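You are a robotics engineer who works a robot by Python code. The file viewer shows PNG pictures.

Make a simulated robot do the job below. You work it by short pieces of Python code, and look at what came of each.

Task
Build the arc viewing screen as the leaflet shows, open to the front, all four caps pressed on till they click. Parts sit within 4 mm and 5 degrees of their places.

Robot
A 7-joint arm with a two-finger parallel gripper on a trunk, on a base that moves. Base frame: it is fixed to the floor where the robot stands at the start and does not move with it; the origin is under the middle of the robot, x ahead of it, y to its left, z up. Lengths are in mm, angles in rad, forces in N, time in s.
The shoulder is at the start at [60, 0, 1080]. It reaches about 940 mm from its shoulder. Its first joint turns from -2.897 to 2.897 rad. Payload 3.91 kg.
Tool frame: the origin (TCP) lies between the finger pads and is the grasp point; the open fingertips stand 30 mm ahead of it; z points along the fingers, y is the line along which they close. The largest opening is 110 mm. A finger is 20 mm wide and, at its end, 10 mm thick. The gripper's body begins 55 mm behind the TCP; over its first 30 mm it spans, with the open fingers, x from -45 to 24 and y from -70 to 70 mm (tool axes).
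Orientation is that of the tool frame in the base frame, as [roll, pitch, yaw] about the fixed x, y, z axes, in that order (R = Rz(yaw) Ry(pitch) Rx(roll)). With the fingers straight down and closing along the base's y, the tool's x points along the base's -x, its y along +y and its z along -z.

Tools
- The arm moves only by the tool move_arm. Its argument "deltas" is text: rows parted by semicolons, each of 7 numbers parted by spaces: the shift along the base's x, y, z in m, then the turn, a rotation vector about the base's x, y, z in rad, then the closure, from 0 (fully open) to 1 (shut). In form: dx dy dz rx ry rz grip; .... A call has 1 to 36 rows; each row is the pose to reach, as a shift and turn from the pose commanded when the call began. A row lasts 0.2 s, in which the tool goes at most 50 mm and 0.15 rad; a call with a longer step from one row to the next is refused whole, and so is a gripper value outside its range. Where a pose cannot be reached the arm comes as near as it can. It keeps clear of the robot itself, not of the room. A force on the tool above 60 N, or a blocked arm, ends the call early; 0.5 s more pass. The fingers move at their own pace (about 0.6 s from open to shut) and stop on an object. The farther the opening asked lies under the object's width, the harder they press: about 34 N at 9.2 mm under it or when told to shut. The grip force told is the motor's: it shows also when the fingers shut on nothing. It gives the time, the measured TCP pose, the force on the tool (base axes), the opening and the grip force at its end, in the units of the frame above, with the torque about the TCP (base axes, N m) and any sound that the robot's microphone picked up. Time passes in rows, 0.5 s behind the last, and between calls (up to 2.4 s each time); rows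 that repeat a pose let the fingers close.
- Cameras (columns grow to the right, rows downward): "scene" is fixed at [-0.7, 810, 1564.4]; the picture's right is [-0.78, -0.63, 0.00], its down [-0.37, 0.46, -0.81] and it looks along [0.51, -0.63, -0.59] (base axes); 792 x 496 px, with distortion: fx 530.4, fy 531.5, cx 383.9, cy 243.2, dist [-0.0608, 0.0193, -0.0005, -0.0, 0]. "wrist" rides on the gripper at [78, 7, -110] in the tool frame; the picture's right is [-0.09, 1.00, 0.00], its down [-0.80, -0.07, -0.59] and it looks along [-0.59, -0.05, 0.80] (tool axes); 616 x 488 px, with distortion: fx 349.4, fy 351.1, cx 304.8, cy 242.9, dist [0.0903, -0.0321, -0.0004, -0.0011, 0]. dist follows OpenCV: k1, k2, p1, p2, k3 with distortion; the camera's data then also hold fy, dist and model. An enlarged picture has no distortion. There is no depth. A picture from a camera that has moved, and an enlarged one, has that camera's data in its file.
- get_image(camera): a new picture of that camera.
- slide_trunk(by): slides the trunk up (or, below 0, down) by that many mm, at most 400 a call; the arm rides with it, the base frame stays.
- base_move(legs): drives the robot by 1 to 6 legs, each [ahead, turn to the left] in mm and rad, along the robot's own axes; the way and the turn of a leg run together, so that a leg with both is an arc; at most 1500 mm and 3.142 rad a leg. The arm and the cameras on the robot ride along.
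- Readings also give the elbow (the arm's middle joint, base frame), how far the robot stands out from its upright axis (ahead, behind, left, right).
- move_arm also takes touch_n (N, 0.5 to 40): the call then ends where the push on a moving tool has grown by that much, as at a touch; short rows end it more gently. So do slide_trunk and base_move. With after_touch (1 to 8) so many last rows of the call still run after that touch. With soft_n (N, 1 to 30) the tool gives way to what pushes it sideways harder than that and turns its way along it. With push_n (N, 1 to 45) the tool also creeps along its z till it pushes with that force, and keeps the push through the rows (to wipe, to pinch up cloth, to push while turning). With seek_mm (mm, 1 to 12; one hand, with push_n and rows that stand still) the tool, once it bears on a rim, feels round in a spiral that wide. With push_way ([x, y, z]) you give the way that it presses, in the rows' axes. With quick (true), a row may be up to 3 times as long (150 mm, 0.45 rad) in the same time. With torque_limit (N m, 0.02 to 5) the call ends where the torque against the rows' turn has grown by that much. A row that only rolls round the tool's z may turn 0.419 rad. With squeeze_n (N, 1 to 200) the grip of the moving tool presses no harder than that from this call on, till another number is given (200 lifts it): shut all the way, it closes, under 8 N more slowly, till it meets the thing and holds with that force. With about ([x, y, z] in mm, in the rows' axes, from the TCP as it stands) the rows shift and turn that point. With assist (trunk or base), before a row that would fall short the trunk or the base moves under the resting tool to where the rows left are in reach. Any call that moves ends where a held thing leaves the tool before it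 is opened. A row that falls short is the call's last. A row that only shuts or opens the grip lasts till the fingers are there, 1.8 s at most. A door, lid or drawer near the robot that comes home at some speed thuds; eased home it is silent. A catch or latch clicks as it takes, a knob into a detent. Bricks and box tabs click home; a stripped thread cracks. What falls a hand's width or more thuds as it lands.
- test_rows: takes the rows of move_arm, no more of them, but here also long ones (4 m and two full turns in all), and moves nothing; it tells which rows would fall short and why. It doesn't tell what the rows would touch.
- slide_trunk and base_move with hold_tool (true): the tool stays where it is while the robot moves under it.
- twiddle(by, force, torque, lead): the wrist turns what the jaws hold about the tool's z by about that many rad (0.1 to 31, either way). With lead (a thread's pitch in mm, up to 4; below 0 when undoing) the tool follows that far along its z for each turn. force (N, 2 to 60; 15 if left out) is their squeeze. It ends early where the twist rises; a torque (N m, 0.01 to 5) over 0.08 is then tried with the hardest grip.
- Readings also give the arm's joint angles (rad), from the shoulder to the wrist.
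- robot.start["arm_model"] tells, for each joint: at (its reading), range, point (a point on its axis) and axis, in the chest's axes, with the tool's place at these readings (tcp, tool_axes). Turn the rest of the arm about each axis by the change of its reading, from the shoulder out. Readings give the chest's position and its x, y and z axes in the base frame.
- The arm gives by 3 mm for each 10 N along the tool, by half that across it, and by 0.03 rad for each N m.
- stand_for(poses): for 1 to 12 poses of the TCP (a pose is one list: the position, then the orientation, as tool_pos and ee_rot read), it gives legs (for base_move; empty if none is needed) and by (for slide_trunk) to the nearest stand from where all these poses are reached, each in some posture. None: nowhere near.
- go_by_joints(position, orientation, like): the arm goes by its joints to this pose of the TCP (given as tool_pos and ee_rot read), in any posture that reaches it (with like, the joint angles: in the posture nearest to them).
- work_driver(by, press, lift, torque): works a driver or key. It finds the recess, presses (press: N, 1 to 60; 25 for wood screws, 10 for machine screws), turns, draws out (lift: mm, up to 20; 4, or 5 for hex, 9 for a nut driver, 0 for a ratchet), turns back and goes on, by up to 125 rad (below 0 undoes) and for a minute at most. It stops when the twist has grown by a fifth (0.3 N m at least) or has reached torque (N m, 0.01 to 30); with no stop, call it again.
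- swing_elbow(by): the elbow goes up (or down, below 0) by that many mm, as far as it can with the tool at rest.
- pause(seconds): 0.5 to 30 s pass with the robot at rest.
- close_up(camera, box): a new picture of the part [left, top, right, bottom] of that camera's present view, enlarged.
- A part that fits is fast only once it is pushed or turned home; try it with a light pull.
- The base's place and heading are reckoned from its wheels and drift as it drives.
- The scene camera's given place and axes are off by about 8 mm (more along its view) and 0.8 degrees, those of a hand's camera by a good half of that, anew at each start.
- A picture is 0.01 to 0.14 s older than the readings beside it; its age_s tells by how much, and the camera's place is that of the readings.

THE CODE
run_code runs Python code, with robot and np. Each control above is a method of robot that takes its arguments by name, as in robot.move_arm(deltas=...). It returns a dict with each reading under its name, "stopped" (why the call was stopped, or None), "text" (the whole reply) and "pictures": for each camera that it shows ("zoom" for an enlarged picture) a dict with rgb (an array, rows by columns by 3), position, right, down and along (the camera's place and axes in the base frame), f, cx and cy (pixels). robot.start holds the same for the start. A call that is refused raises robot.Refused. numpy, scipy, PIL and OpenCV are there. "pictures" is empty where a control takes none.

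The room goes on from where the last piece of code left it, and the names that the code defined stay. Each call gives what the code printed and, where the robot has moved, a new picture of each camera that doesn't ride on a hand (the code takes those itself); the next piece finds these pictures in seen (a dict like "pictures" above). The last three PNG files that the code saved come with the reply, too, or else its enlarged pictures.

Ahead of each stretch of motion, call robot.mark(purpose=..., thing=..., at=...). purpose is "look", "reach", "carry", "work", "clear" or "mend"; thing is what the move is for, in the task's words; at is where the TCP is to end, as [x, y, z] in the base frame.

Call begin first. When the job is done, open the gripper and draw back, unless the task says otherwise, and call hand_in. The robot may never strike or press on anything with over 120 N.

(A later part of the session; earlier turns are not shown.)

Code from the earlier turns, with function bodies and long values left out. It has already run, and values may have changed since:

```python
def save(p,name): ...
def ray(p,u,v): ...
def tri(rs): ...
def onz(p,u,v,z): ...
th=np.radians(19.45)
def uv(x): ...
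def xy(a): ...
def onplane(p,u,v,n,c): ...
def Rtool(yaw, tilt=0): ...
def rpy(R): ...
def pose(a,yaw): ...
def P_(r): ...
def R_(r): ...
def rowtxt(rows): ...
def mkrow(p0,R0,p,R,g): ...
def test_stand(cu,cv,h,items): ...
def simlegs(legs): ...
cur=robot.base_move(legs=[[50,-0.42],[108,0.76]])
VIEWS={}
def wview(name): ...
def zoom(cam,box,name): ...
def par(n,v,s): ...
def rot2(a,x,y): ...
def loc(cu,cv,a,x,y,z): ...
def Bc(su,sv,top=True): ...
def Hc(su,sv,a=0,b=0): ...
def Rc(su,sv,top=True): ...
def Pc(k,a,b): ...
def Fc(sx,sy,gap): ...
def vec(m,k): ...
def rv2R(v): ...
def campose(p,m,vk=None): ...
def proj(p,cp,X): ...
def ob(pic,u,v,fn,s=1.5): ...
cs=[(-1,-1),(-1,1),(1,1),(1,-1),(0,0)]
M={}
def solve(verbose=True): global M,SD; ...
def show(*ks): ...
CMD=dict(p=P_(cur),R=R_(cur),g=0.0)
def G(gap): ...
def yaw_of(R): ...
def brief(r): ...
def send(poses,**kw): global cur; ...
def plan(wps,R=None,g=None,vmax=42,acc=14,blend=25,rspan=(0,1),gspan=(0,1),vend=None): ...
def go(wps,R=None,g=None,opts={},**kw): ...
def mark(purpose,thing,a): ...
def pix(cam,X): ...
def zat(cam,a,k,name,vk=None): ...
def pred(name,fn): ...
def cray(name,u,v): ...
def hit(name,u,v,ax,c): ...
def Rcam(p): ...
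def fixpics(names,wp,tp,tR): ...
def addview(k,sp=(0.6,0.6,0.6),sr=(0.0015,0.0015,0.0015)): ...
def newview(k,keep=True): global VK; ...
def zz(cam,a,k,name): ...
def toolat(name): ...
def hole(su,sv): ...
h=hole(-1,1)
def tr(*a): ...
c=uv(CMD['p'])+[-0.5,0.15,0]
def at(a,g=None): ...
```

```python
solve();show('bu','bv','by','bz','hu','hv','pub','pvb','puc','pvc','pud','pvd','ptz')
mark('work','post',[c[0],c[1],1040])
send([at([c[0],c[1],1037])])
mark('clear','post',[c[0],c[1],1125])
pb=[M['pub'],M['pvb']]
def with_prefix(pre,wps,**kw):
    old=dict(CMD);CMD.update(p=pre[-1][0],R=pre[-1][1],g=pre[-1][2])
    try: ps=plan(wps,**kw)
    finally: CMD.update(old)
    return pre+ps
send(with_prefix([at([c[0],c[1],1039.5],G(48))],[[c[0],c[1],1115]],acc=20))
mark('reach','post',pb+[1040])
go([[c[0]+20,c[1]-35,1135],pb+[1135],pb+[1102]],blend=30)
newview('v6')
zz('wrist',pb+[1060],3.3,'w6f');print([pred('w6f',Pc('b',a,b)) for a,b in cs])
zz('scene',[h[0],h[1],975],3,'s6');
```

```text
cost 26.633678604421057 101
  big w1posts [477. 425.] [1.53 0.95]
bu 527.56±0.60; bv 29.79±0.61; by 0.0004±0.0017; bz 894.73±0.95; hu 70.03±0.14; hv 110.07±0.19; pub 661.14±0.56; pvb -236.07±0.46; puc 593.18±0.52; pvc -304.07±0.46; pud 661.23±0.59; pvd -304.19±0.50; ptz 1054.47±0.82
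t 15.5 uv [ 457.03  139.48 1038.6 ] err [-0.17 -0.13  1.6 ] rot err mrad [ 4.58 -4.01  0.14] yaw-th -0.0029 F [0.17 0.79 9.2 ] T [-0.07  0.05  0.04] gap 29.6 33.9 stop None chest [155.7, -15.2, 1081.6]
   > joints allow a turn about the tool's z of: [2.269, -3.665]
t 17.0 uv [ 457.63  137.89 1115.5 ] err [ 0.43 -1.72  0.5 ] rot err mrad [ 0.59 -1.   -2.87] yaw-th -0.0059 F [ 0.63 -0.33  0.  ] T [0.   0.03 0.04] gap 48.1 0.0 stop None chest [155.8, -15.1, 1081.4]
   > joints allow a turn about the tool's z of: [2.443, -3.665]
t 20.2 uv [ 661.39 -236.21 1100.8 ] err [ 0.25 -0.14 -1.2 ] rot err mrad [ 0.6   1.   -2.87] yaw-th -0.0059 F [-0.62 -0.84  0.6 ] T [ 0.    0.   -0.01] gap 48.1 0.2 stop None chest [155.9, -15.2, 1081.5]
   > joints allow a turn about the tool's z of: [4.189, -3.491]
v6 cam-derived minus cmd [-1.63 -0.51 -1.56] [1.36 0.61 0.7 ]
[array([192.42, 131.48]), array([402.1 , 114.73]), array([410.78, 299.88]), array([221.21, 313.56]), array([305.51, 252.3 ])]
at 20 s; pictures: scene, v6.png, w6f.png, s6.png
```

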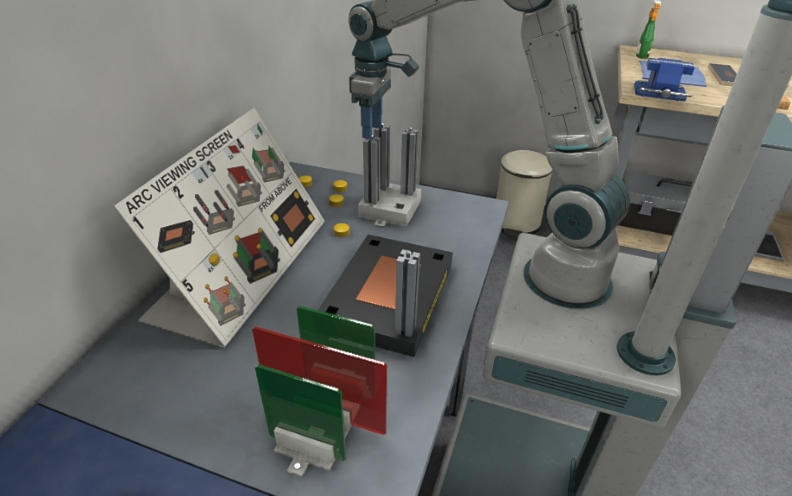

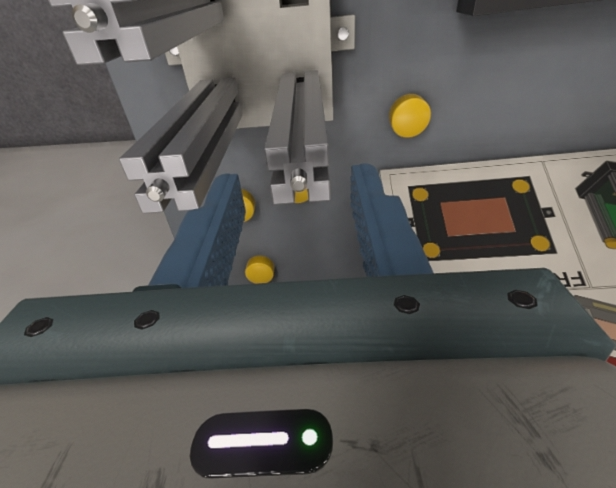

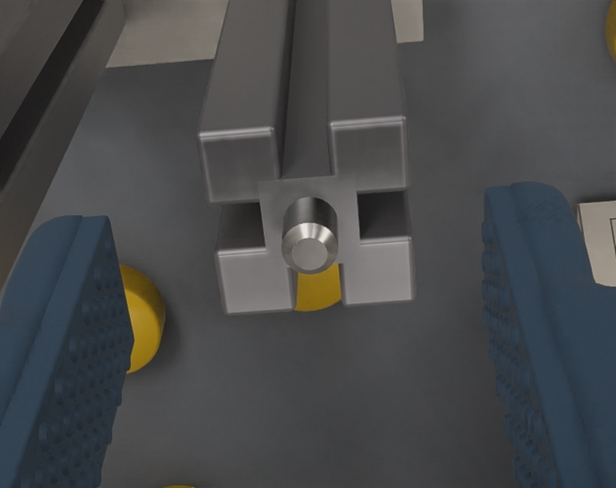

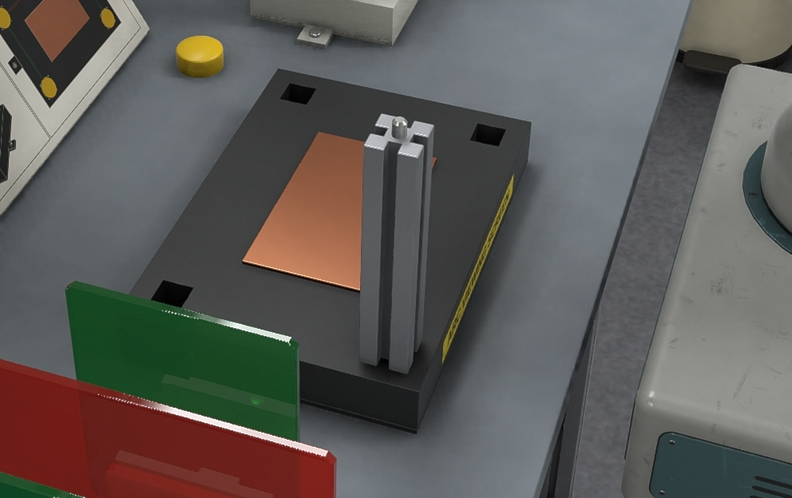

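```python
zz('wrist',[698,-134,870],6,'w6c1');zz('wrist',[877,-310,870],6,'w6c4');zoom('wrist',[380,140,616,327],'w6leaf')
pb=[661.2,-235.7]
mark('reach','post',pb+[1040])
ps=plan([pb+[1040]]); ps.append((ps[-1][0],ps[-1][1],1.0)); send(ps)
assert 28<cur['finger_gap']<31 and not cur['stopped']
h=hole(1,1);print(h)
mark('carry','post',[h[0],h[1],1040])
go([pb+[1115],[h[0],h[1],1115],[h[0],h[1],1080]],blend=[35,30])
newview('v7',False)
zz('wrist',[h[0],h[1],900],6,'w7h')
zz('scene',[h[0],h[1],915],9,'s7h')
for n in ['w7h','s7h']: print([pred(n,Hc(1,1,a,b)) for a,b in cs])
```

```text
t 22.0 uv [ 659.97 -235.71 1039.3 ] err [-1.23 -0.01 -0.7 ] rot err mrad [ 0.59 -1.   -2.87] yaw-th -0.0059 F [0.6  0.21 0.3 ] T [0.03 0.01 0.  ] gap 29.9 34.0 stop None chest [155.9, -15.2, 1081.5]
   > joints allow a turn about the tool's z of: [4.189, -3.491]
[597.55 139.88 894.73]
t 25.3 uv [ 597.49  139.61 1078.  ] err [-0.06 -0.27 -2.  ] rot err mrad [ 0.59 -1.   -2.87] yaw-th -0.0059 F [ 0.16  0.16 -0.8 ] T [-0.01  0.01  0.02] gap 29.9 34.6 stop None chest [156.0, -15.0, 1081.5]
   > joints allow a turn about the tool's z of: [2.618, -4.538]
v7 cam-derived minus cmd [-0.42  0.27 -1.67] [ 1.11 -0.42  0.08]
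[array([225.34, 154.05]), array([381.5 , 139.85]), array([392.43, 300.62]), array([242.81, 313.64]), array([310.53, 228.78])]
[array([473.29, 298.49]), array([432.37, 364.95]), array([339.12, 340.77]), array([381.3 , 275.07]), array([406.56, 319.52])]
at 25 s; pictures: scene, w6leaf.png, w7h.png, s7h.png
```

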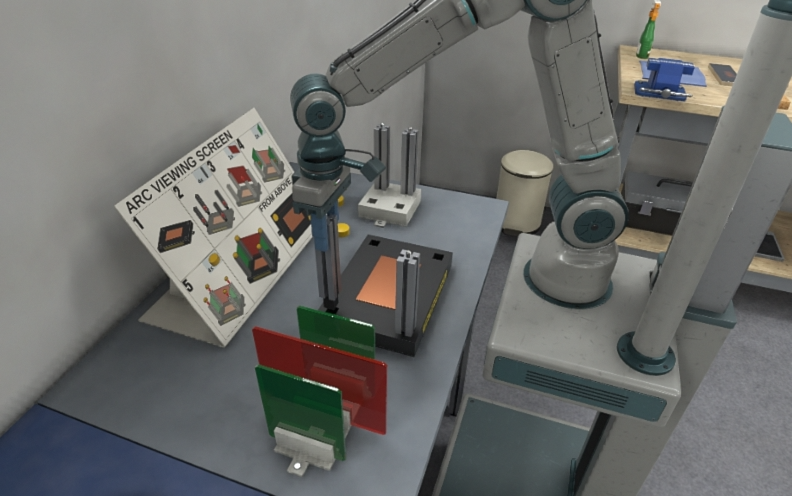

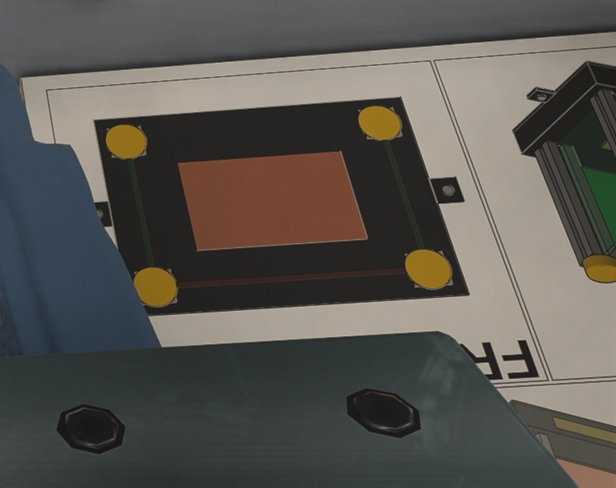

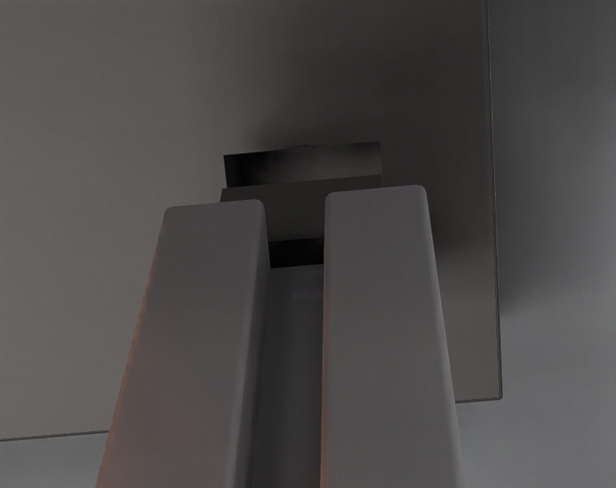

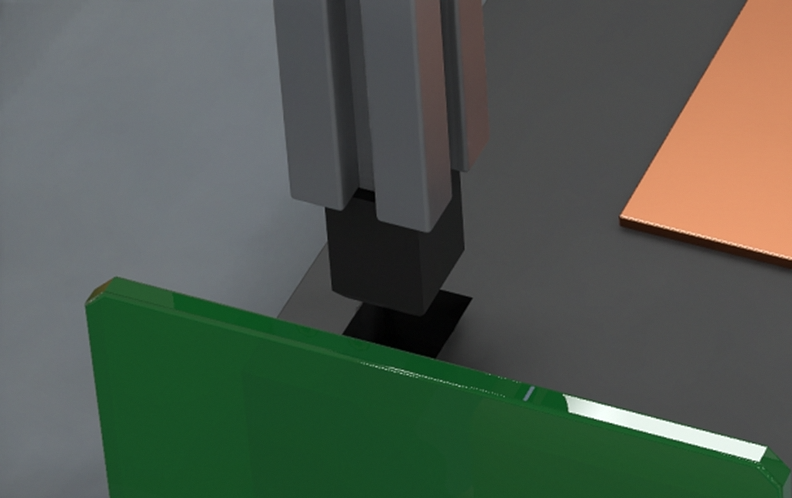

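```python
ob('w7h',223,155,Hc(1,1,-1,-1));ob('w7h',381,141,Hc(1,1,-1,1));ob('w7h',502,400,Bc(1,1))
zz('wrist',[560,290,960],2,'w7pan');save(VIEWS['v7'],'v7.png')
def seat_post(d,name):
    c=uv(CMD['p'])+[d[0],d[1],0]
    mark('work','post',[c[0],c[1],1040])
    send([at([c[0],c[1],z_]) for z_ in np.linspace(1075.2,1035.5,9)],touch_n=20)
    newview(name,False)
    zz('scene',[h[0],h[1],915],9,name+'s');print(pred(name+'s',[h[0]-14.7,h[1]+14.7,h[2]]),pred(name+'s',[h[0]-14.7,h[1]-14.7,h[2]]))
    return c
c=seat_post([-0.6,0],'v8')
```

```text
t 27.5 uv [ 596.33  138.43 1039.3 ] err [-0.62 -1.45  3.8 ] rot err mrad [ 0.6   1.   -2.87] yaw-th -0.0059 F [-1.55  0.12  7.9 ] T [0.01 0.03 0.  ] gap 29.9 34.6 stop None chest [155.1, -13.9, 1080.5]
   > joints allow a turn about the tool's z of: [2.618, -4.538]
v8 cam-derived minus cmd [-1.13 -0.01  1.99] [ 0.16  1.39 -0.39]
[443.8  385.13] [502.24 289.39]
at 28 s; pictures: scene, w7pan.png, v7.png, v8s.png
```

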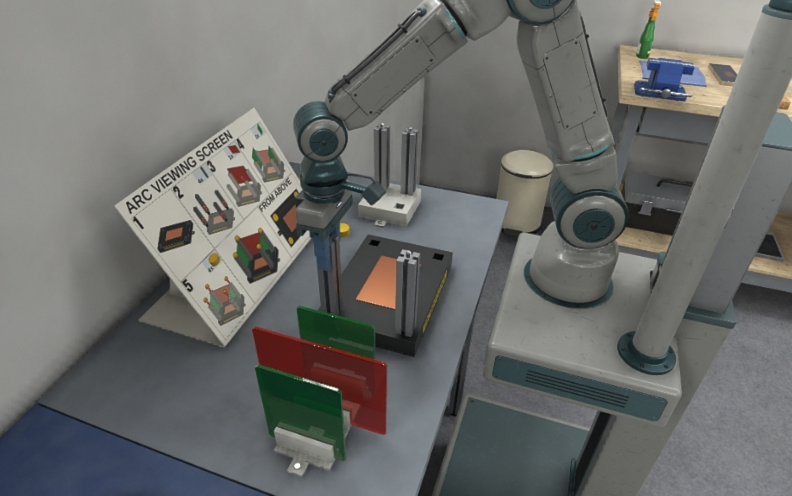

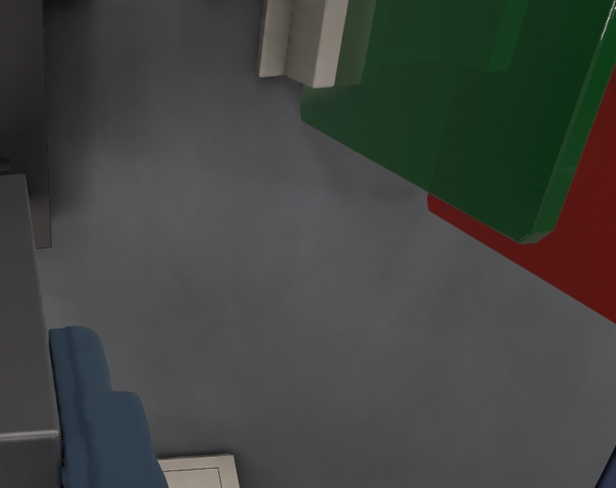

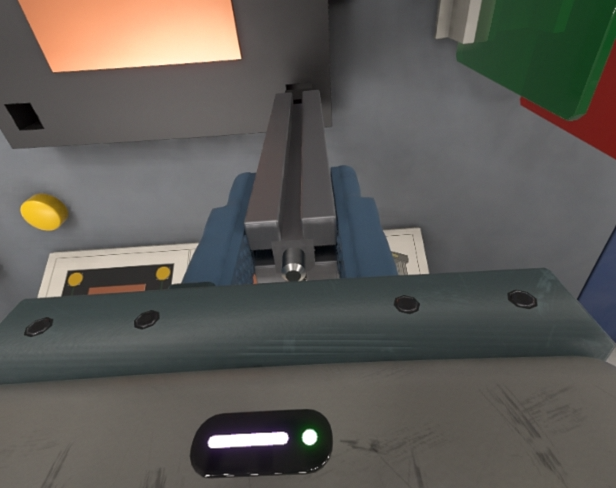

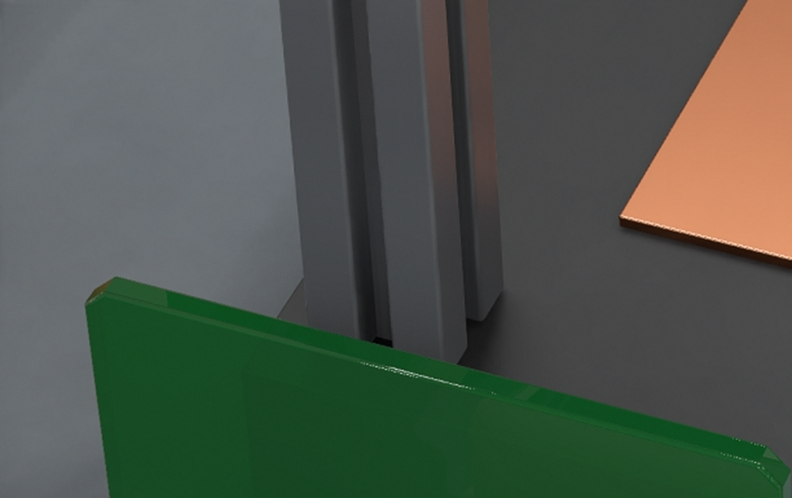

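```python
def next_post(c,k,s,name):
    global h
    p=[M['pu'+k],M['pv'+k]+0.3]
    mark('clear','post',[c[0],c[1],1039])
    send([at([c[0],c[1],1039],G(48))])
    mark('reach','post',p+[1040])
    ps=plan([[c[0],c[1],1145],p+[1145],p+[1040]],blend=42); ps.append((ps[-1][0],ps[-1][1],1.0)); send(ps)
    assert 28<cur['finger_gap']<31 and not cur['stopped']
    h=hole(*s);print(h)
    newview(name+'g',False)
    return p
def carry_post(p,s,name):
    mark('carry','post',[h[0],h[1],1040])
    go([p+[1115],[h[0]-0.5,h[1],1115],[h[0]-0.5,h[1],1080]],blend=[35,30])
    newview(name)
    zz('wrist',[h[0],h[1],900],6,name+'w')
    zz('scene',[h[0],h[1],915],9,name+'s')
    for n in [name+'w',name+'s']: print([pred(n,Hc(*s,a,b)) for a,b in cs])
p=next_post(c,'c',(-1,-1),'v9')
zz('wrist',[761,-247,870],6,'w9c2');zz('wrist',[698,-134,870],6,'w9c1')
carry_post(p,(-1,-1),'v9')
```

```text
t 28.3 uv [ 596.39  138.31 1039.1 ] err [-0.56 -1.58  0.1 ] rot err mrad [ 2.59 -1.01 -2.87] yaw-th -0.0059 F [-0.16 -0.16  0.3 ] T [0.02 0.02 0.01] gap 47.7 0.1 stop None chest [156.7, -14.2, 1081.2]
   > joints allow a turn about the tool's z of: [2.618, -4.538]
t 33.2 uv [ 592.21 -304.79 1039.3 ] err [-0.97 -1.02 -0.7 ] rot err mrad [ 0.59 -1.   -2.87] yaw-th -0.0059 F [0.11 0.6  1.3 ] T [-0.03  0.01 -0.03] gap 29.8 34.0 stop None chest [156.6, -14.4, 1081.2]
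   > joints allow a turn about the tool's z of: [4.538, -2.618]
[457.57 -80.3  894.73]
v9g cam-derived minus cmd [-0.83  0.16 -0.34] [ 0.35 -0.8   0.61]
t 36.1 uv [ 457.65  -80.69 1079.1 ] err [ 0.58 -0.39 -0.9 ] rot err mrad [ 2.59 -1.01 -2.87] yaw-th -0.0059 F [ 0.63 -0.33 -1.4 ] T [-0.01  0.01  0.01] gap 29.8 34.5 stop None chest [156.7, -14.4, 1081.2]
   > joints allow a turn about the tool's z of: [4.538, -3.142]
v9 cam-derived minus cmd [-0.48 -1.43 -0.92] [ 0.72  0.21 -0.71]
[array([219.55, 151.15]), array([375.36, 136.89]), array([386.09, 297.3 ]), array([236.78, 310.39]), array([304.46, 225.66])]
[array([442.85, 304.78]), array([420.34, 356.46]), array([333.25, 337.64]), array([356.88, 286.49]), array([388.3 , 321.14])]
at 36 s; pictures: scene, v9.png, v9w.png, v9s.png
```

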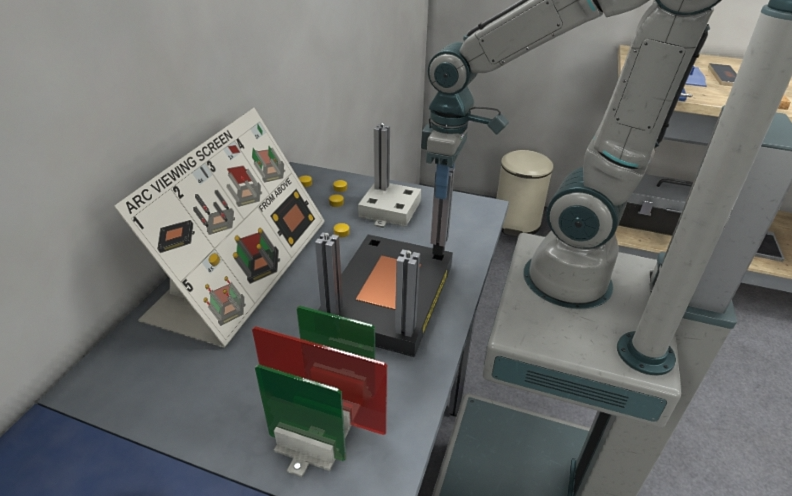

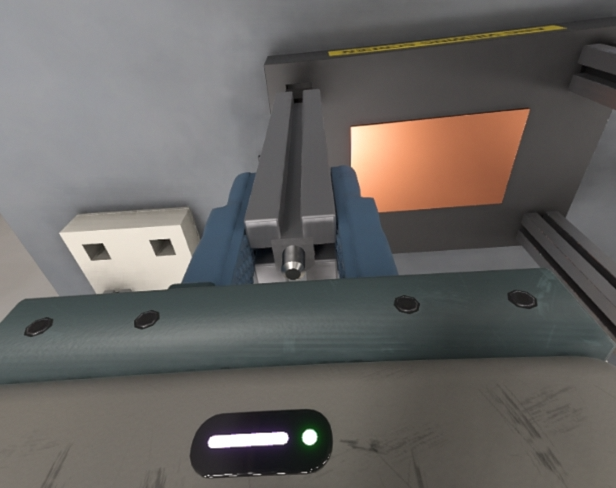

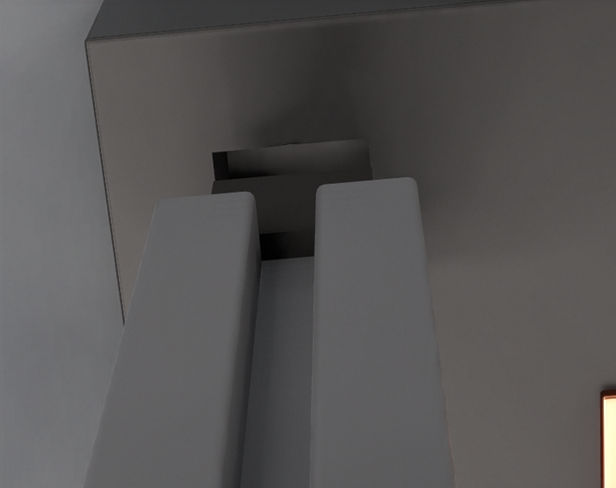

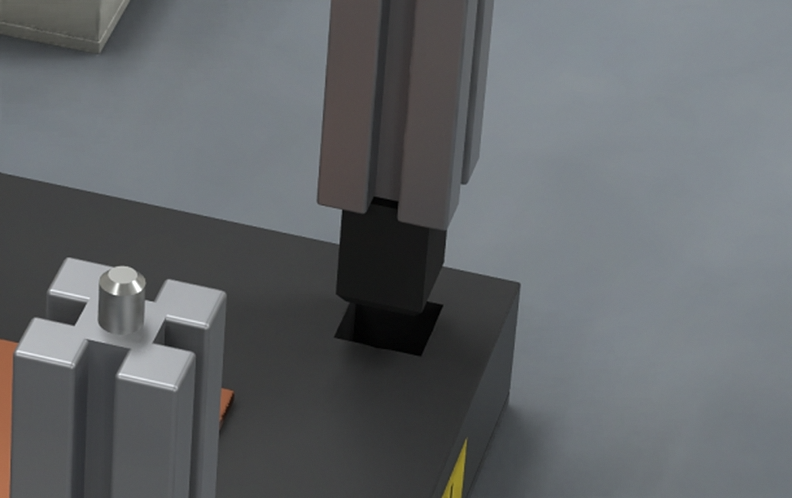

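```python
ob('v9w',212,152.5,Hc(-1,-1,-1,-1));ob('v9w',369,138,Hc(-1,-1,-1,1));ob('v9w',85,41,Bc(-1,-1))
c=seat_post([0,-0.3],'v10')
assert not cur['stopped'] and cur['tool_pos'][2]<1041.5 and cur['wrist_force'][2]>4
p=next_post(c,'d',(1,-1),'v11')
for nm,a in dict(c1=[698,-134,870],c2=[761,-247,870],c3=[781,-316,870],c4=[877,-310,870]).items(): zz('wrist',a,6,'w11'+nm)
carry_post(p,(1,-1),'v11')
```

```text
t 38.2 uv [ 456.97  -79.61 1039.7 ] err [-0.1  1.   4.2] rot err mrad [ 0.59 -1.   -2.87] yaw-th -0.0059 F [ 0.29  0.53 11.3 ] T [-0.01 -0.01 -0.02] gap 29.8 34.1 stop None chest [154.6, -15.4, 1081.4]
   > joints allow a turn about the tool's z of: [4.363, -2.967]
v10 cam-derived minus cmd [-0.52 -0.26  3.66] [-0.2   0.57  0.74]
[434.5  372.12] [466.55 297.7 ]
t 38.9 uv [ 457.59  -80.25 1037.3 ] err [ 0.53  0.35 -1.7 ] rot err mrad [ 0.6   1.   -2.87] yaw-th -0.0059 F [ 0.68 -0.77  0.4 ] T [ 0.   -0.05 -0.01] gap 47.8 0.0 stop None chest [156.6, -14.3, 1080.8]
   > joints allow a turn about the tool's z of: [4.363, -2.967]
t 43.2 uv [ 661.02 -303.32 1039.9 ] err [-0.21  0.58 -0.1 ] rot err mrad [ 0.6   1.   -2.87] yaw-th -0.0059 F [-0.32 -0.31 -0.5 ] T [0.01 0.03 0.02] gap 29.9 34.2 stop None chest [156.5, -14.4, 1080.5]
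   > joints allow a turn about the tool's z of: [4.363, -3.316]
[597.62 -80.25 894.73]
v11g cam-derived minus cmd [-0.48 -0.67 -0.13] [-0.42 -2.07 -2.03]
t 45.9 uv [ 595.68  -79.91 1079.4 ] err [-1.44  0.34 -0.6 ] rot err mrad [ 0.6   1.   -3.87] yaw-th -0.0069 F [-0.12 -1.23 -1.7 ] T [ 0.03 -0.02  0.01] gap 29.9 34.2 stop None chest [156.7, -14.4, 1080.5]
   > joints allow a turn about the tool's z of: [2.967, -2.967]
v11 cam-derived minus cmd [-0.77 -0.81 -2.48] [ 0.91 -0.3  -1.61]
[array([218.85, 156.57]), array([375.78, 142.13]), array([386.87, 303.25]), array([236.46, 316.51]), array([304.5 , 231.35])]
[array([455.71, 300.18]), array([425.95, 348.52]), array([344.46, 330.91]), array([375.18, 283.05]), array([400.33, 315.48])]
at 46 s; pictures: scene, v11.png, v11w.png, v11s.png
```

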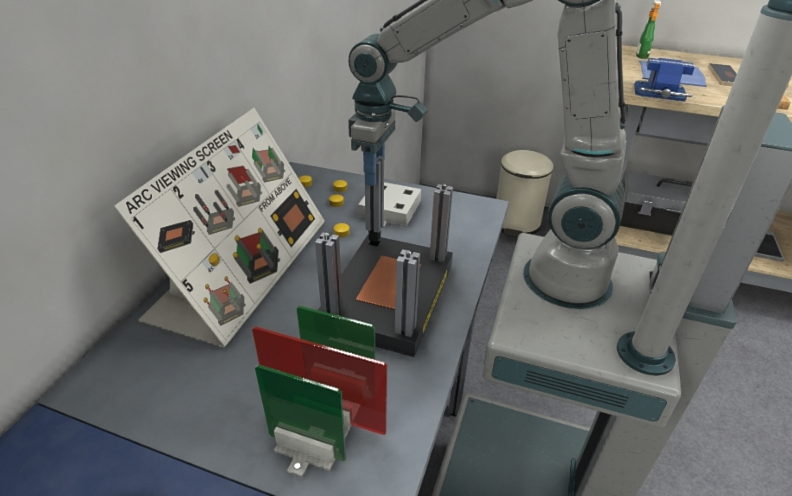

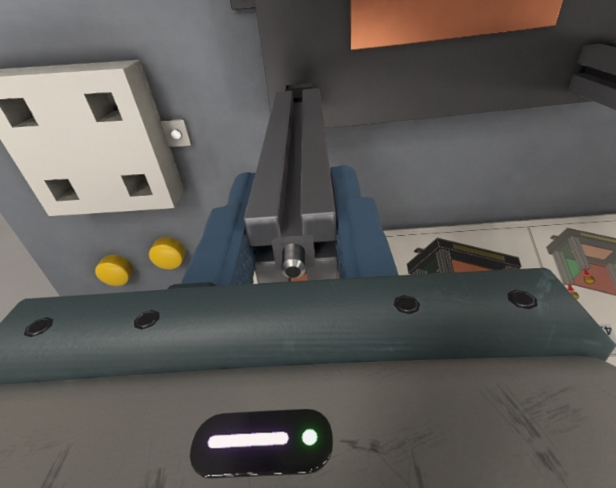

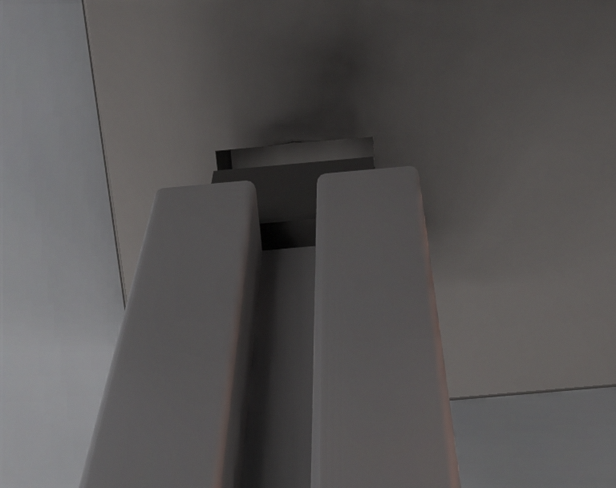

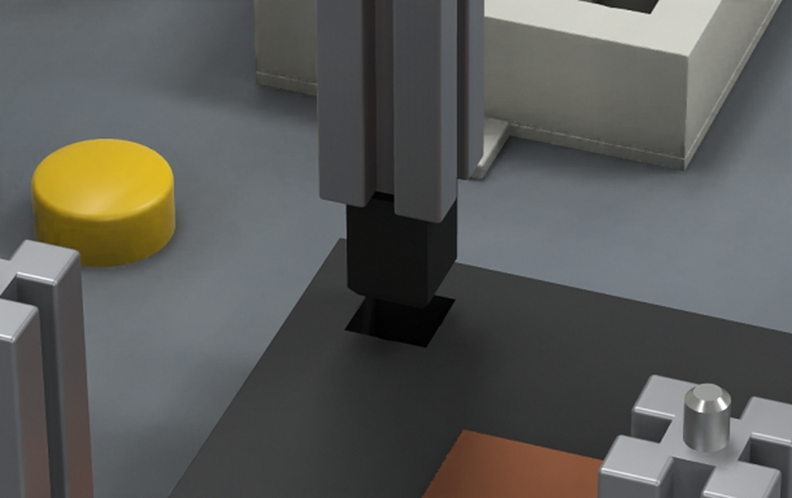

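```python
ob('v11w',215,151,Hc(1,-1,-1,-1));ob('v11w',373,137,Hc(1,-1,-1,1))
zz('wrist',[771,-280,870],5,'w11c23')
c=seat_post([1.1,0],'v12')
solve();show('bu','bv','by','bz','hu','hv','ptz','tz')
zz('scene',[528,330,1000],4.5,'s12top');zz('scene',[528,350,880],4.5,'s12bot')
```

```text
t 48.0 uv [ 597.   -80.7 1039. ] err [-1.23 -0.44  3.5 ] rot err mrad [ 0.6   1.   -3.87] yaw-th -0.0069 F [-1.74 -0.13 12.3 ] T [ 0.02  0.09 -0.02] gap 29.9 33.9 stop None chest [154.6, -15.0, 1079.6]
   > joints allow a turn about the tool's z of: [3.142, -3.142]
v12 cam-derived minus cmd [-0.85 -0.74  4.98] [ 0.99  0.2  -1.4 ]
[437.26 363.16] [479.76 293.56]
cost 28.547627121170795 109
bu 527.49±0.50; bv 29.43±0.43; by 0.0003±0.0015; bz 894.88±0.92; hu 70.01±0.13; hv 110.08±0.17; ptz 1054.57±0.81; tz 859.57±1.02
at 48 s; pictures: scene, v12s.png, s12top.png, s12bot.png
```

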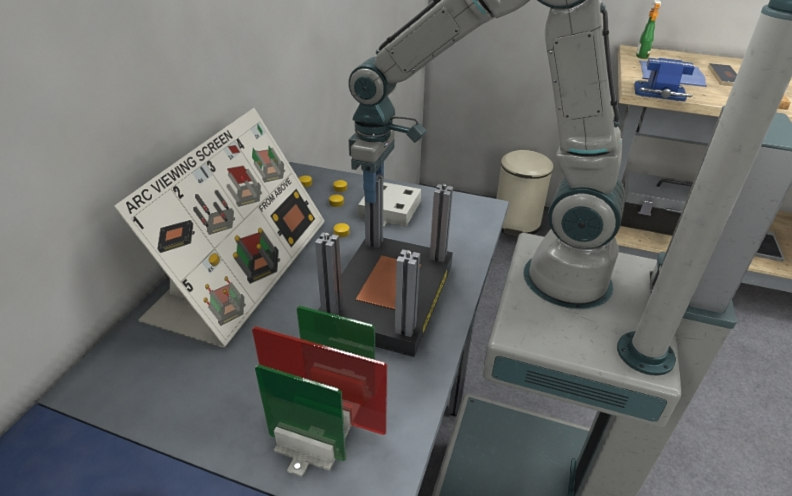

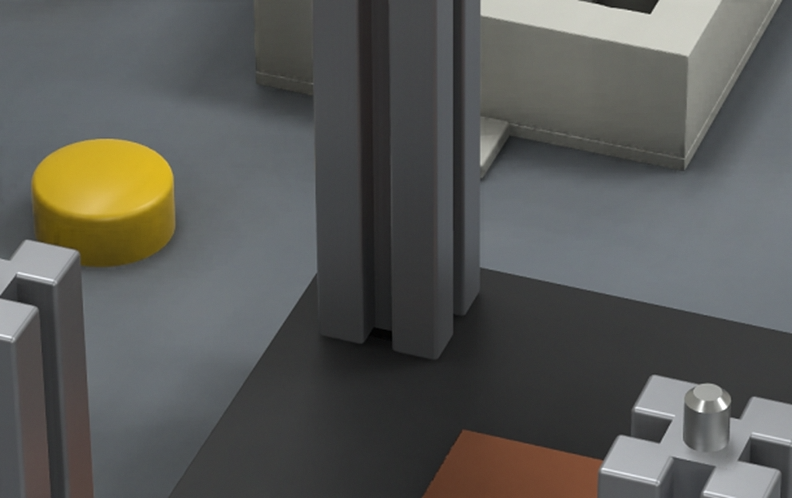

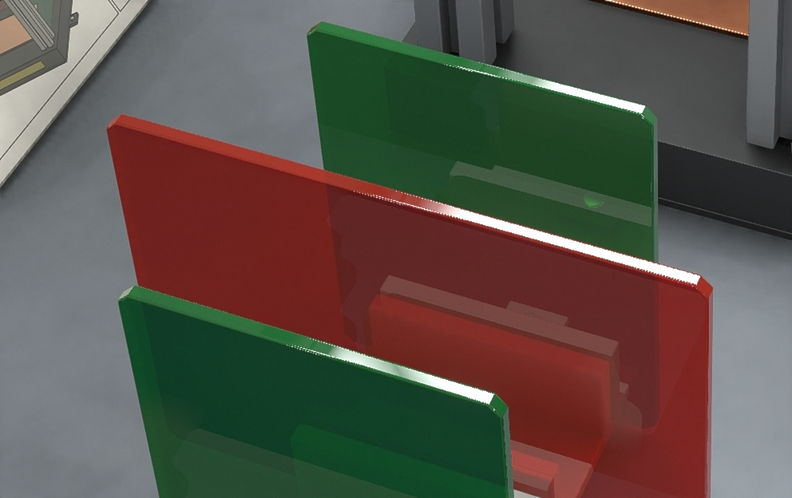

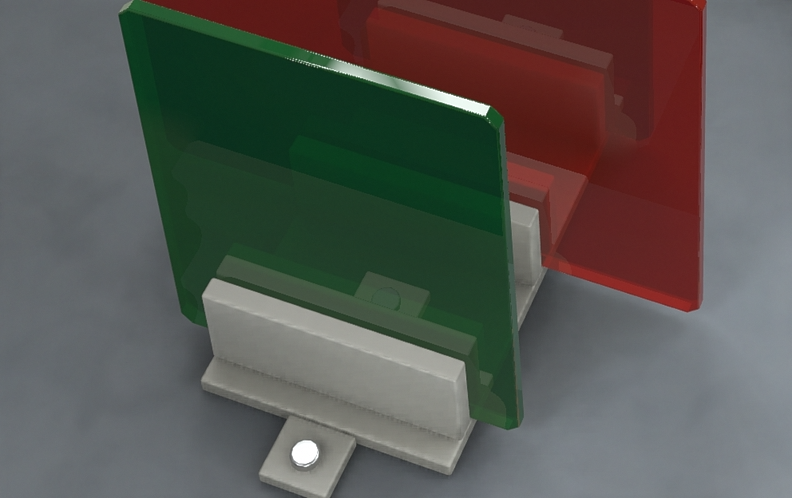

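```python
print(tr(('w4pan',501,174),('s12top',646,105)),tr(('w4pan',518,172),('s12top',641,114)),tr(('w4pan',498,157),('s12top',657,118)),tr(('w4pan',514,153),('s12top',651,126)))
print(tr(('w7pan',538,233),('s12top',323,22)),tr(('w7pan',552,230),('s12top',315,31)),tr(('w7pan',535,243),('s12top',306,37)))
zt=tr(('w4pan',518,172),('s12top',641,114))[0][2]
print('red',[hit('s12top',u,v,2,zt) for u,v in [(113,125),(122,114),(696,285),(700,274)]],[hit('s12top',u,v,2,zt-3) for u,v in [(106,132),(708,299)]])
print('g2',[hit('s12top',u,v,2,zt) for u,v in [(128,297),(137,285),(489,406),(495,393)]],[hit('s12top',u,v,2,zt-3) for u,v in [(118,302),(502,419)]])
vr=hit('s12top',696,285,2,zt)[1];vg=hit('s12top',489,406,2,zt)[1]
print('bottoms',hit('s12bot',692,312,1,vr),hit('s12bot',700,306,1,vr),hit('s12bot',508,430,1,vg),hit('s12bot',518,427,1,vg),hit('s12bot',182,315,1,vg))
print('slots',[hit('w2f',u,v,2,M['ptz'])[:2]-[M['pua'],M['pva']] for u,v in [(277,137),(331,133),(283,190),(335,186),(263,210),(269,258),(359,203),(361,250)]])
print('pin',[hit('w2f',u,v,2,M['ptz']+8)[:2]-[M['pua'],M['pva']] for u,v in [(284,259),(340,256)]],[hit('w2f',u,v,2,M['ptz']+10)[:2]-[M['pua'],M['pva']] for u,v in [(294,265),(329,263)]])
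```

```text
(array([ 469.55,  267.22, 1022.69]), [0.16, 0.16]) (array([ 469.55,  271.44, 1022.57]), [0.28, 0.28]) (array([ 466.14,  267.59, 1018.78]), [0.34, 0.34]) (array([ 466.15,  271.59, 1018.54]), [0.26, 0.26])
(array([ 584.64,  267.57, 1022.9 ]), [0.37, 0.37]) (array([ 585.18,  271.49, 1021.8 ]), [0.15, 0.15]) (array([ 589.19,  271.4 , 1017.86]), [0.07, 0.07])
red [array([ 625.17,  332.47, 1022.57]), array([ 625.02,  327.27, 1022.57]), array([ 429.77,  331.31, 1022.57]), array([ 430.07,  326.97, 1022.57])] [array([ 627.59,  333.48, 1019.57]), array([ 425.53,  332.67, 1019.57])]
g2 [array([ 584.53,  391.86, 1022.57]), array([ 584.39,  387.01, 1022.57]), array([ 469.5 ,  391.87, 1022.57]), array([ 469.71,  387.2 , 1022.57])] [array([ 588.04,  392.4 , 1019.57]), array([ 465.38,  392.61, 1019.57])]
bottoms [428.54 331.31 865.15] [425.7  331.31 870.  ] [469.92 391.87 865.13] [466.25 391.87 868.89] [588.66 391.87 867.64]
slots [array([-14.69,  -3.71]), array([-14.62,   3.89]), array([-6.77, -3.76]), array([-6.75,  3.77]), array([-3.94, -7.02]), array([ 3.8 , -7.06]), array([-3.84,  7.03]), array([3.66, 6.77])]
pin [array([ 0.18, -4.11]), array([0.39, 3.88])] [array([ 0.24, -2.62]), array([0.35, 2.32])]
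at 48 s; pictures: none, as the robot has not moved
```

```python
mark('clear','post',[c[0],c[1],1039])
send([at([c[0],c[1],1039],G(44))])
p=[527.8,329.7]
mark('reach','red panel',p+[1003])
ps=plan([[c[0],c[1],1140],p+[1140],p+[1003]],R=Rtool(th+0.001),g=G(30),gspan=(0.3,0.6),rspan=(0.3,0.6),blend=42)
send(ps)
newview('v13')
zz('wrist',[500,329.5,1010],2.5,'w13')
zz('scene',p+[1020],5,'s13')
print(pred('w13',[500,327,1022.6]),pred('w13',[500,332,1022.6]))
```

```text
t 48.7 uv [ 599.51  -80.2  1037.9 ] err [ 1.28  0.05 -1.1 ] rot err mrad [ 0.6   1.   -3.87] yaw-th -0.0069 F [ 0.21 -0.92 -0.7 ] T [ 0.    0.01 -0.05] gap 43.9 0.1 stop None chest [157.1, -14.1, 1079.8]
   > joints allow a turn about the tool's z of: [3.142, -3.142]
t 52.8 uv [ 528.23  329.09 1000.7 ] err [ 0.43 -0.61 -2.3 ] rot err mrad [ 1.6   3.   -3.88] yaw-th -0.0029 F [-0.74 -0.59  1.  ] T [ 0.01 -0.07  0.  ] gap 30.8 0.0 stop None chest [155.2, -13.7, 1081.3]
   > joints allow a turn about the tool's z of: [2.967, -4.712]
v13 cam-derived minus cmd [ 0.3  -1.24 -1.25] [ 1.1   3.08 -2.55]
[277.6  290.01] [321.62 286.73]
at 53 s; pictures: scene, v13.png, w13.png, s13.png
```

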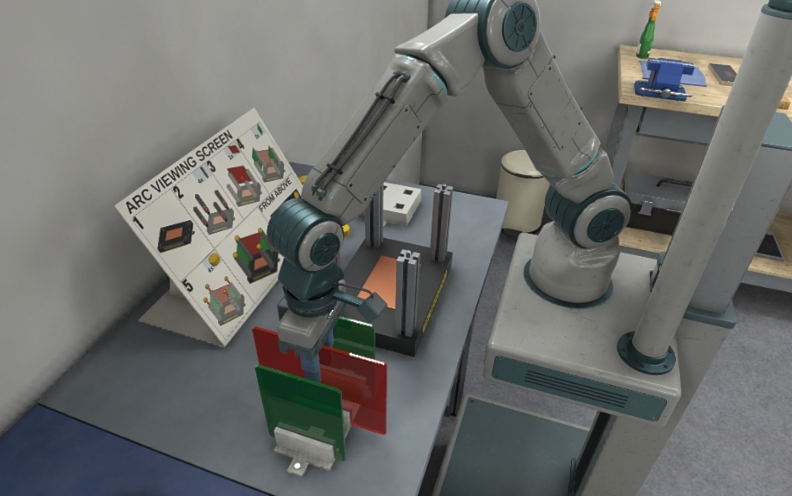

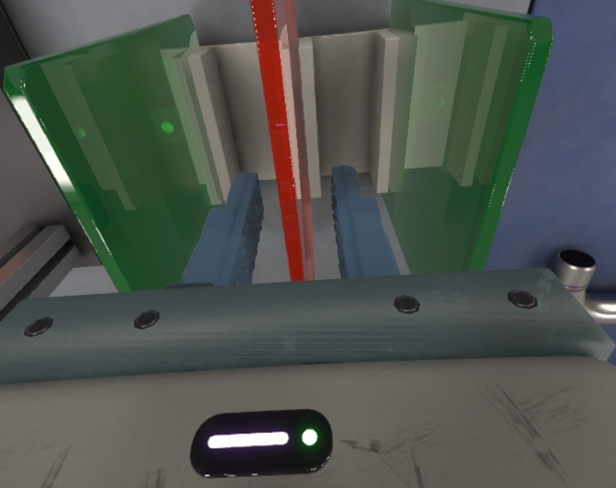

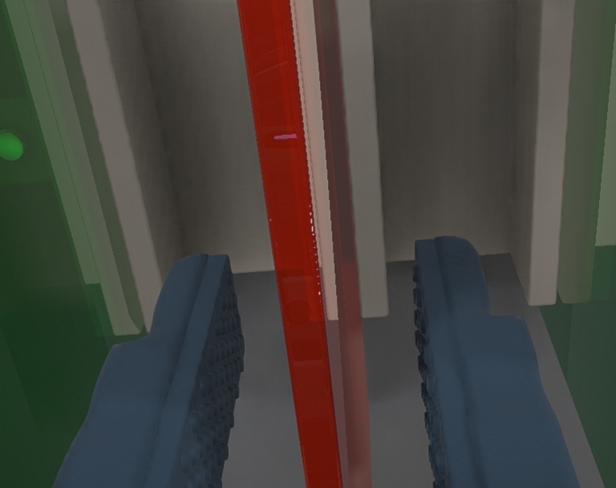

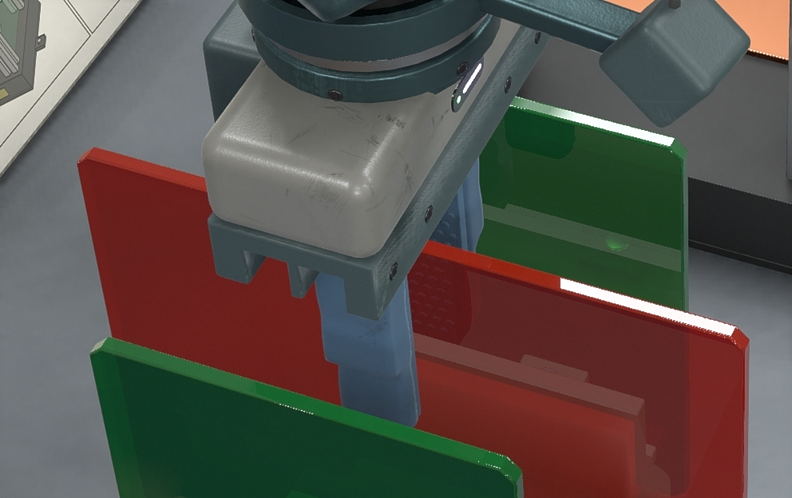

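```python
zz('wrist',[470,389.4,1020],4,'w13g2');zz('wrist',[470,269.4,1020],4,'w13g1')
send([at(p+[1003],1.0)])
assert cur['finger_gap']>2
t=(hole(1,1)+hole(1,-1))/2;t=[t[0]+0.3,t[1]+0.3];print(t)
mark('carry','red panel',t+[1033])
ps=plan([p+[1240],t+[1240],t+[1198]],R=Rtool(th+0.002-np.pi/2),rspan=(0.34,0.93),blend=[45,22],vmax=40)
print(len(ps),robot.test_rows(deltas=rowtxt([mkrow(CMD['p'],CMD['R'],*q) for q in ps]))['text'])
print(np.array([list(uv(q[0]))+[yaw_of(q[1])-th] for q in ps]))
```

```text
t 53.4 uv [ 528.33  329.37 1000.5 ] err [ 0.53 -0.33 -2.5 ] rot err mrad [ 1.59  3.   -1.88] yaw-th -0.0009 F [-0.42 -0.28  0.2 ] T [ 0.01 -0.03 -0.02] gap 4.8 33.4 stop None chest [155.2, -13.6, 1081.3]
   > mean force: [-0.07, -0.09, 0.29]
   > joints allow a turn about the tool's z of: [2.967, -4.712]
[np.float64(597.7933364704206), np.float64(29.750177009826697)]
21 every row is in reach
[[ 527.8   329.7  1010.5     0.  ]
 [ 527.8   329.7  1028.7     0.  ]
 [ 527.8   329.7  1057.61    0.  ]
 [ 527.8   329.7  1088.2     0.  ]
 [ 527.8   329.7  1118.79    0.  ]
 [ 527.8   329.7  1149.38    0.  ]
 [ 527.8   329.7  1179.98    0.  ]
 [ 528.18  328.09 1210.45   -0.08]
 [ 532.13  311.16 1234.43   -0.22]
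 [ 538.88  282.21 1240.     -0.37]
 [ 545.83  252.42 1240.     -0.51]
 [ 552.79  222.62 1240.     -0.66]
 [ 559.74  192.83 1240.     -0.8 ]
 [ 566.69  163.04 1240.     -0.95]
 [ 573.64  133.25 1240.     -1.09]
 [ 580.59  103.46 1240.     -1.24]
 [ 587.55   73.66 1240.     -1.38]
 [ 594.49   43.93 1239.22   -1.53]
 [ 597.78   29.82 1219.41   -1.57]
 [ 597.79   29.75 1203.35   -1.57]
 [ 597.79   29.75 1198.     -1.57]]
at 53 s; pictures: scene, w13g2.png, w13g1.png
```

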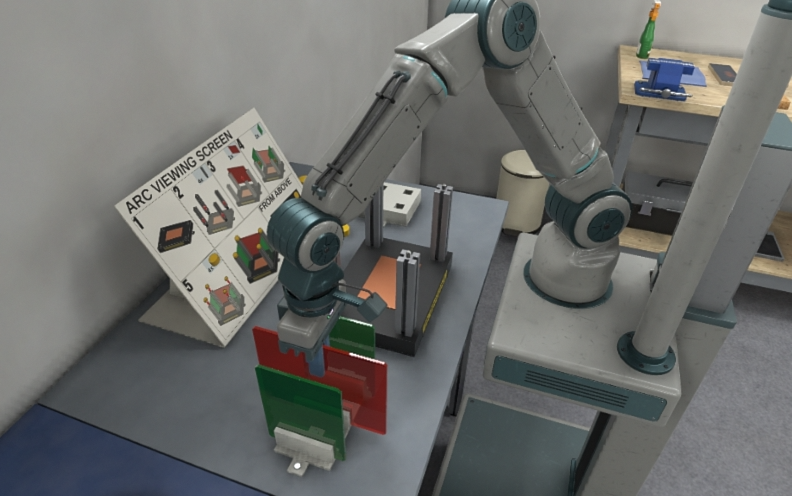

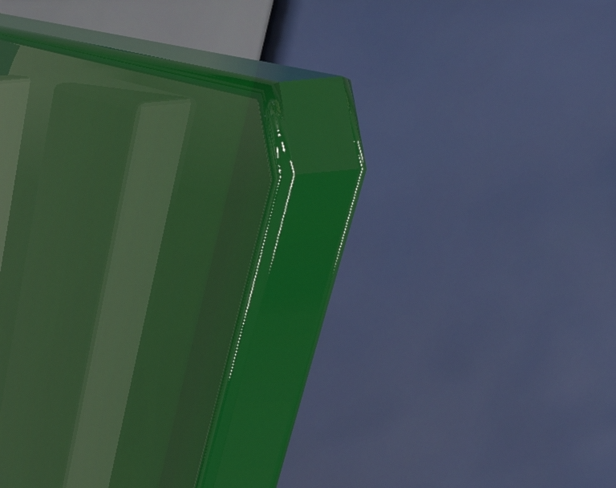

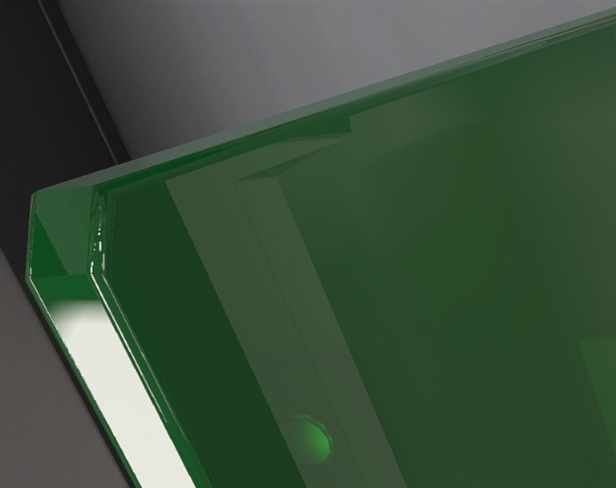

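```python
mark('carry','red panel',t+[1033])
go([p+[1240],t+[1240],t+[1202]],R=Rtool(th+0.002-np.pi/2),rspan=(0.34,0.92),blend=[45,22],vmax=40)
newview('v14')
zz('scene',[597.5,135,1058],9,'s14L');zz('scene',[597.5,-76,1058],9,'s14R')
```

```text
t 58.2 uv [ 598.32   29.34 1201.9 ] err [ 0.52 -0.41 -0.1 ] rot err mrad [-3.99 -2.6   1.74] yaw-th -1.5671 F [-0.1  -0.28 -1.7 ] T [-0.05  0.02  0.03] gap 4.9 34.4 stop None chest [155.5, -13.6, 1081.3]
   > joints allow a turn about the tool's z of: [1.222, -4.712]
v14 cam-derived minus cmd [ 0.63 -0.75  0.09] [-5.04 -1.06  3.78]
at 58 s; pictures: scene, v14.png, s14L.png, s14R.png
```

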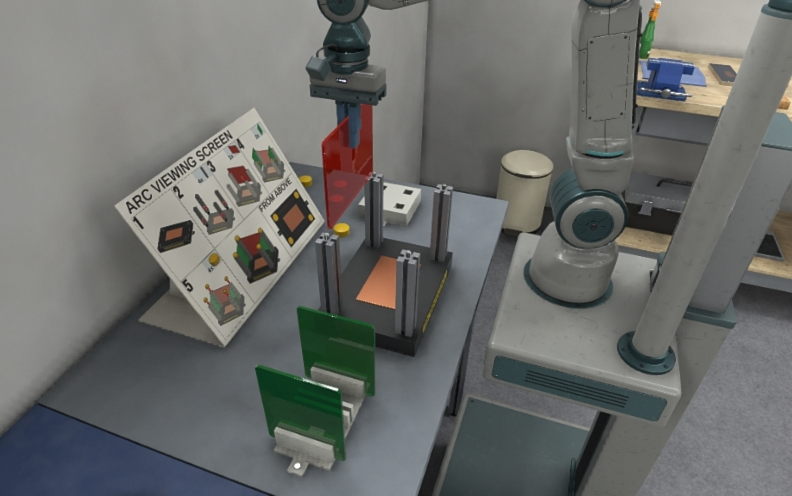

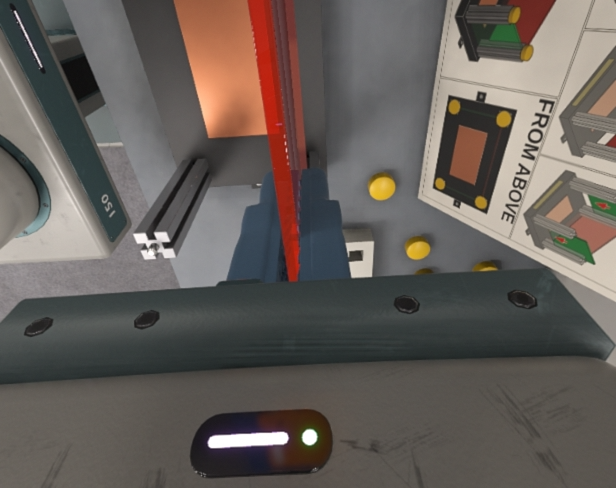

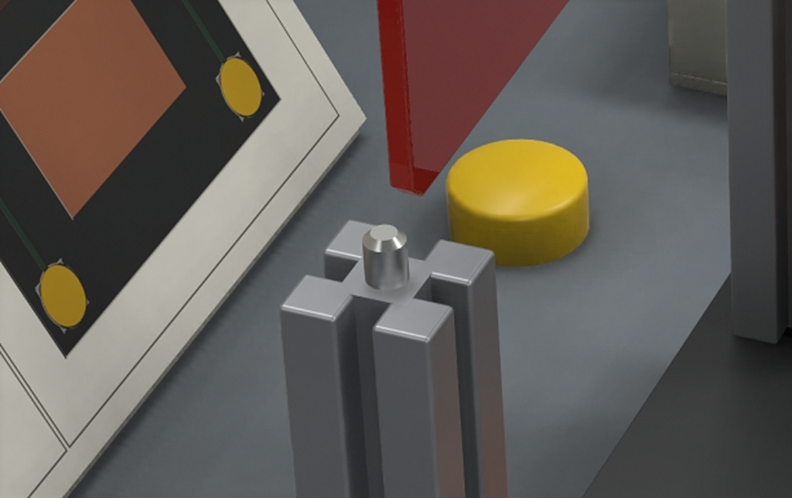

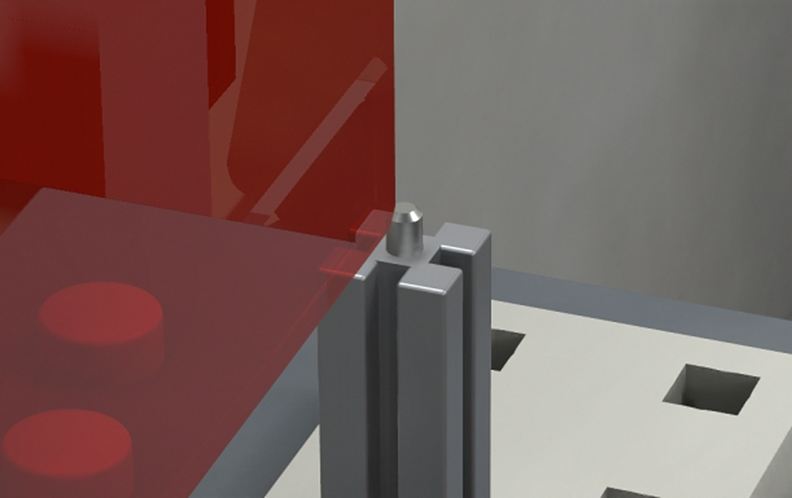

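```python
zp=M['ptz']+M['pin']
print('pins',hit('s14L',385,231,2,zp),hit('s14R',405,207,2,zp),hole(1,1),hole(1,-1))
for zb in (1064,1065,1066):
    print(zb,hit('s14L',389,185,2,zb+4),hit('s14L',412,190,2,zb+4),hit('s14L',425,194,2,zb),hit('s14L',570,0,2,zb),hit('s14R',190,497,2,zb),hit('s14R',386,240,2,zb),hit('s14R',395,213,2,zb+4))
zz('wrist',[597.5,60,1065],3,'w14a');zz('wrist',[457.5,-80.6,1060],6,'w14fr')
zz('scene',[597.5,30,1140],3.6,'s14all')
print(toolat('w14a'),pred('w14fr',[457.5,-80.65,zp]))
for v_ in (40,90): print(pred('w14a',[600,v_,1065]),pred('w14a',[595,v_,1222.6]),pred('w14a',[600,v_,1222.6]))
for v_,z_ in [(131,1069),(131,1218.6),(-72,1218.6),(-72,1069)]: print(pred('s14all',[595,v_,z_]))
```

```text
pins [ 597.07  138.52 1064.97] [ 597.55  -81.64 1064.97] [597.46 139.53 894.88] [597.53 -80.63 894.88]
1064 [ 600.5   128.86 1068.  ] [ 595.89  128.89 1068.  ] [ 595.72  124.07 1064.  ] [ 596.46   53.96 1064.  ] [ 596.52   41.52 1064.  ] [ 596.87  -68.22 1064.  ] [ 596.65  -73.22 1068.  ]
1065 [ 599.84  130.16 1069.  ] [ 595.24  130.19 1069.  ] [ 595.08  125.36 1065.  ] [ 595.81   55.4  1065.  ] [ 595.88   42.98 1065.  ] [ 596.22  -66.54 1065.  ] [ 596.    -71.51 1069.  ]
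1066 [ 599.18  131.45 1070.  ] [ 594.59  131.49 1070.  ] [ 594.43  126.66 1066.  ] [ 595.16   56.84 1066.  ] [ 595.23   44.44 1066.  ] [ 595.57  -64.86 1066.  ] [ 595.35  -69.81 1070.  ]
(array([ 598.37,   29.17, 1201.99]), array([   -2.11,    -4.98, -1566.03])) [292.67 268.04]
[326.96 284.74] [264.58 698.13] [312.45 695.15]
[305.64  17.04] [186.92 164.68] [252.29 159.15]
[320.94 488.98]
[299.79 188.77]
[474.71  16.63]
[477.45 286.35]
at 58 s; pictures: w14a.png, w14fr.png, s14all.png
```

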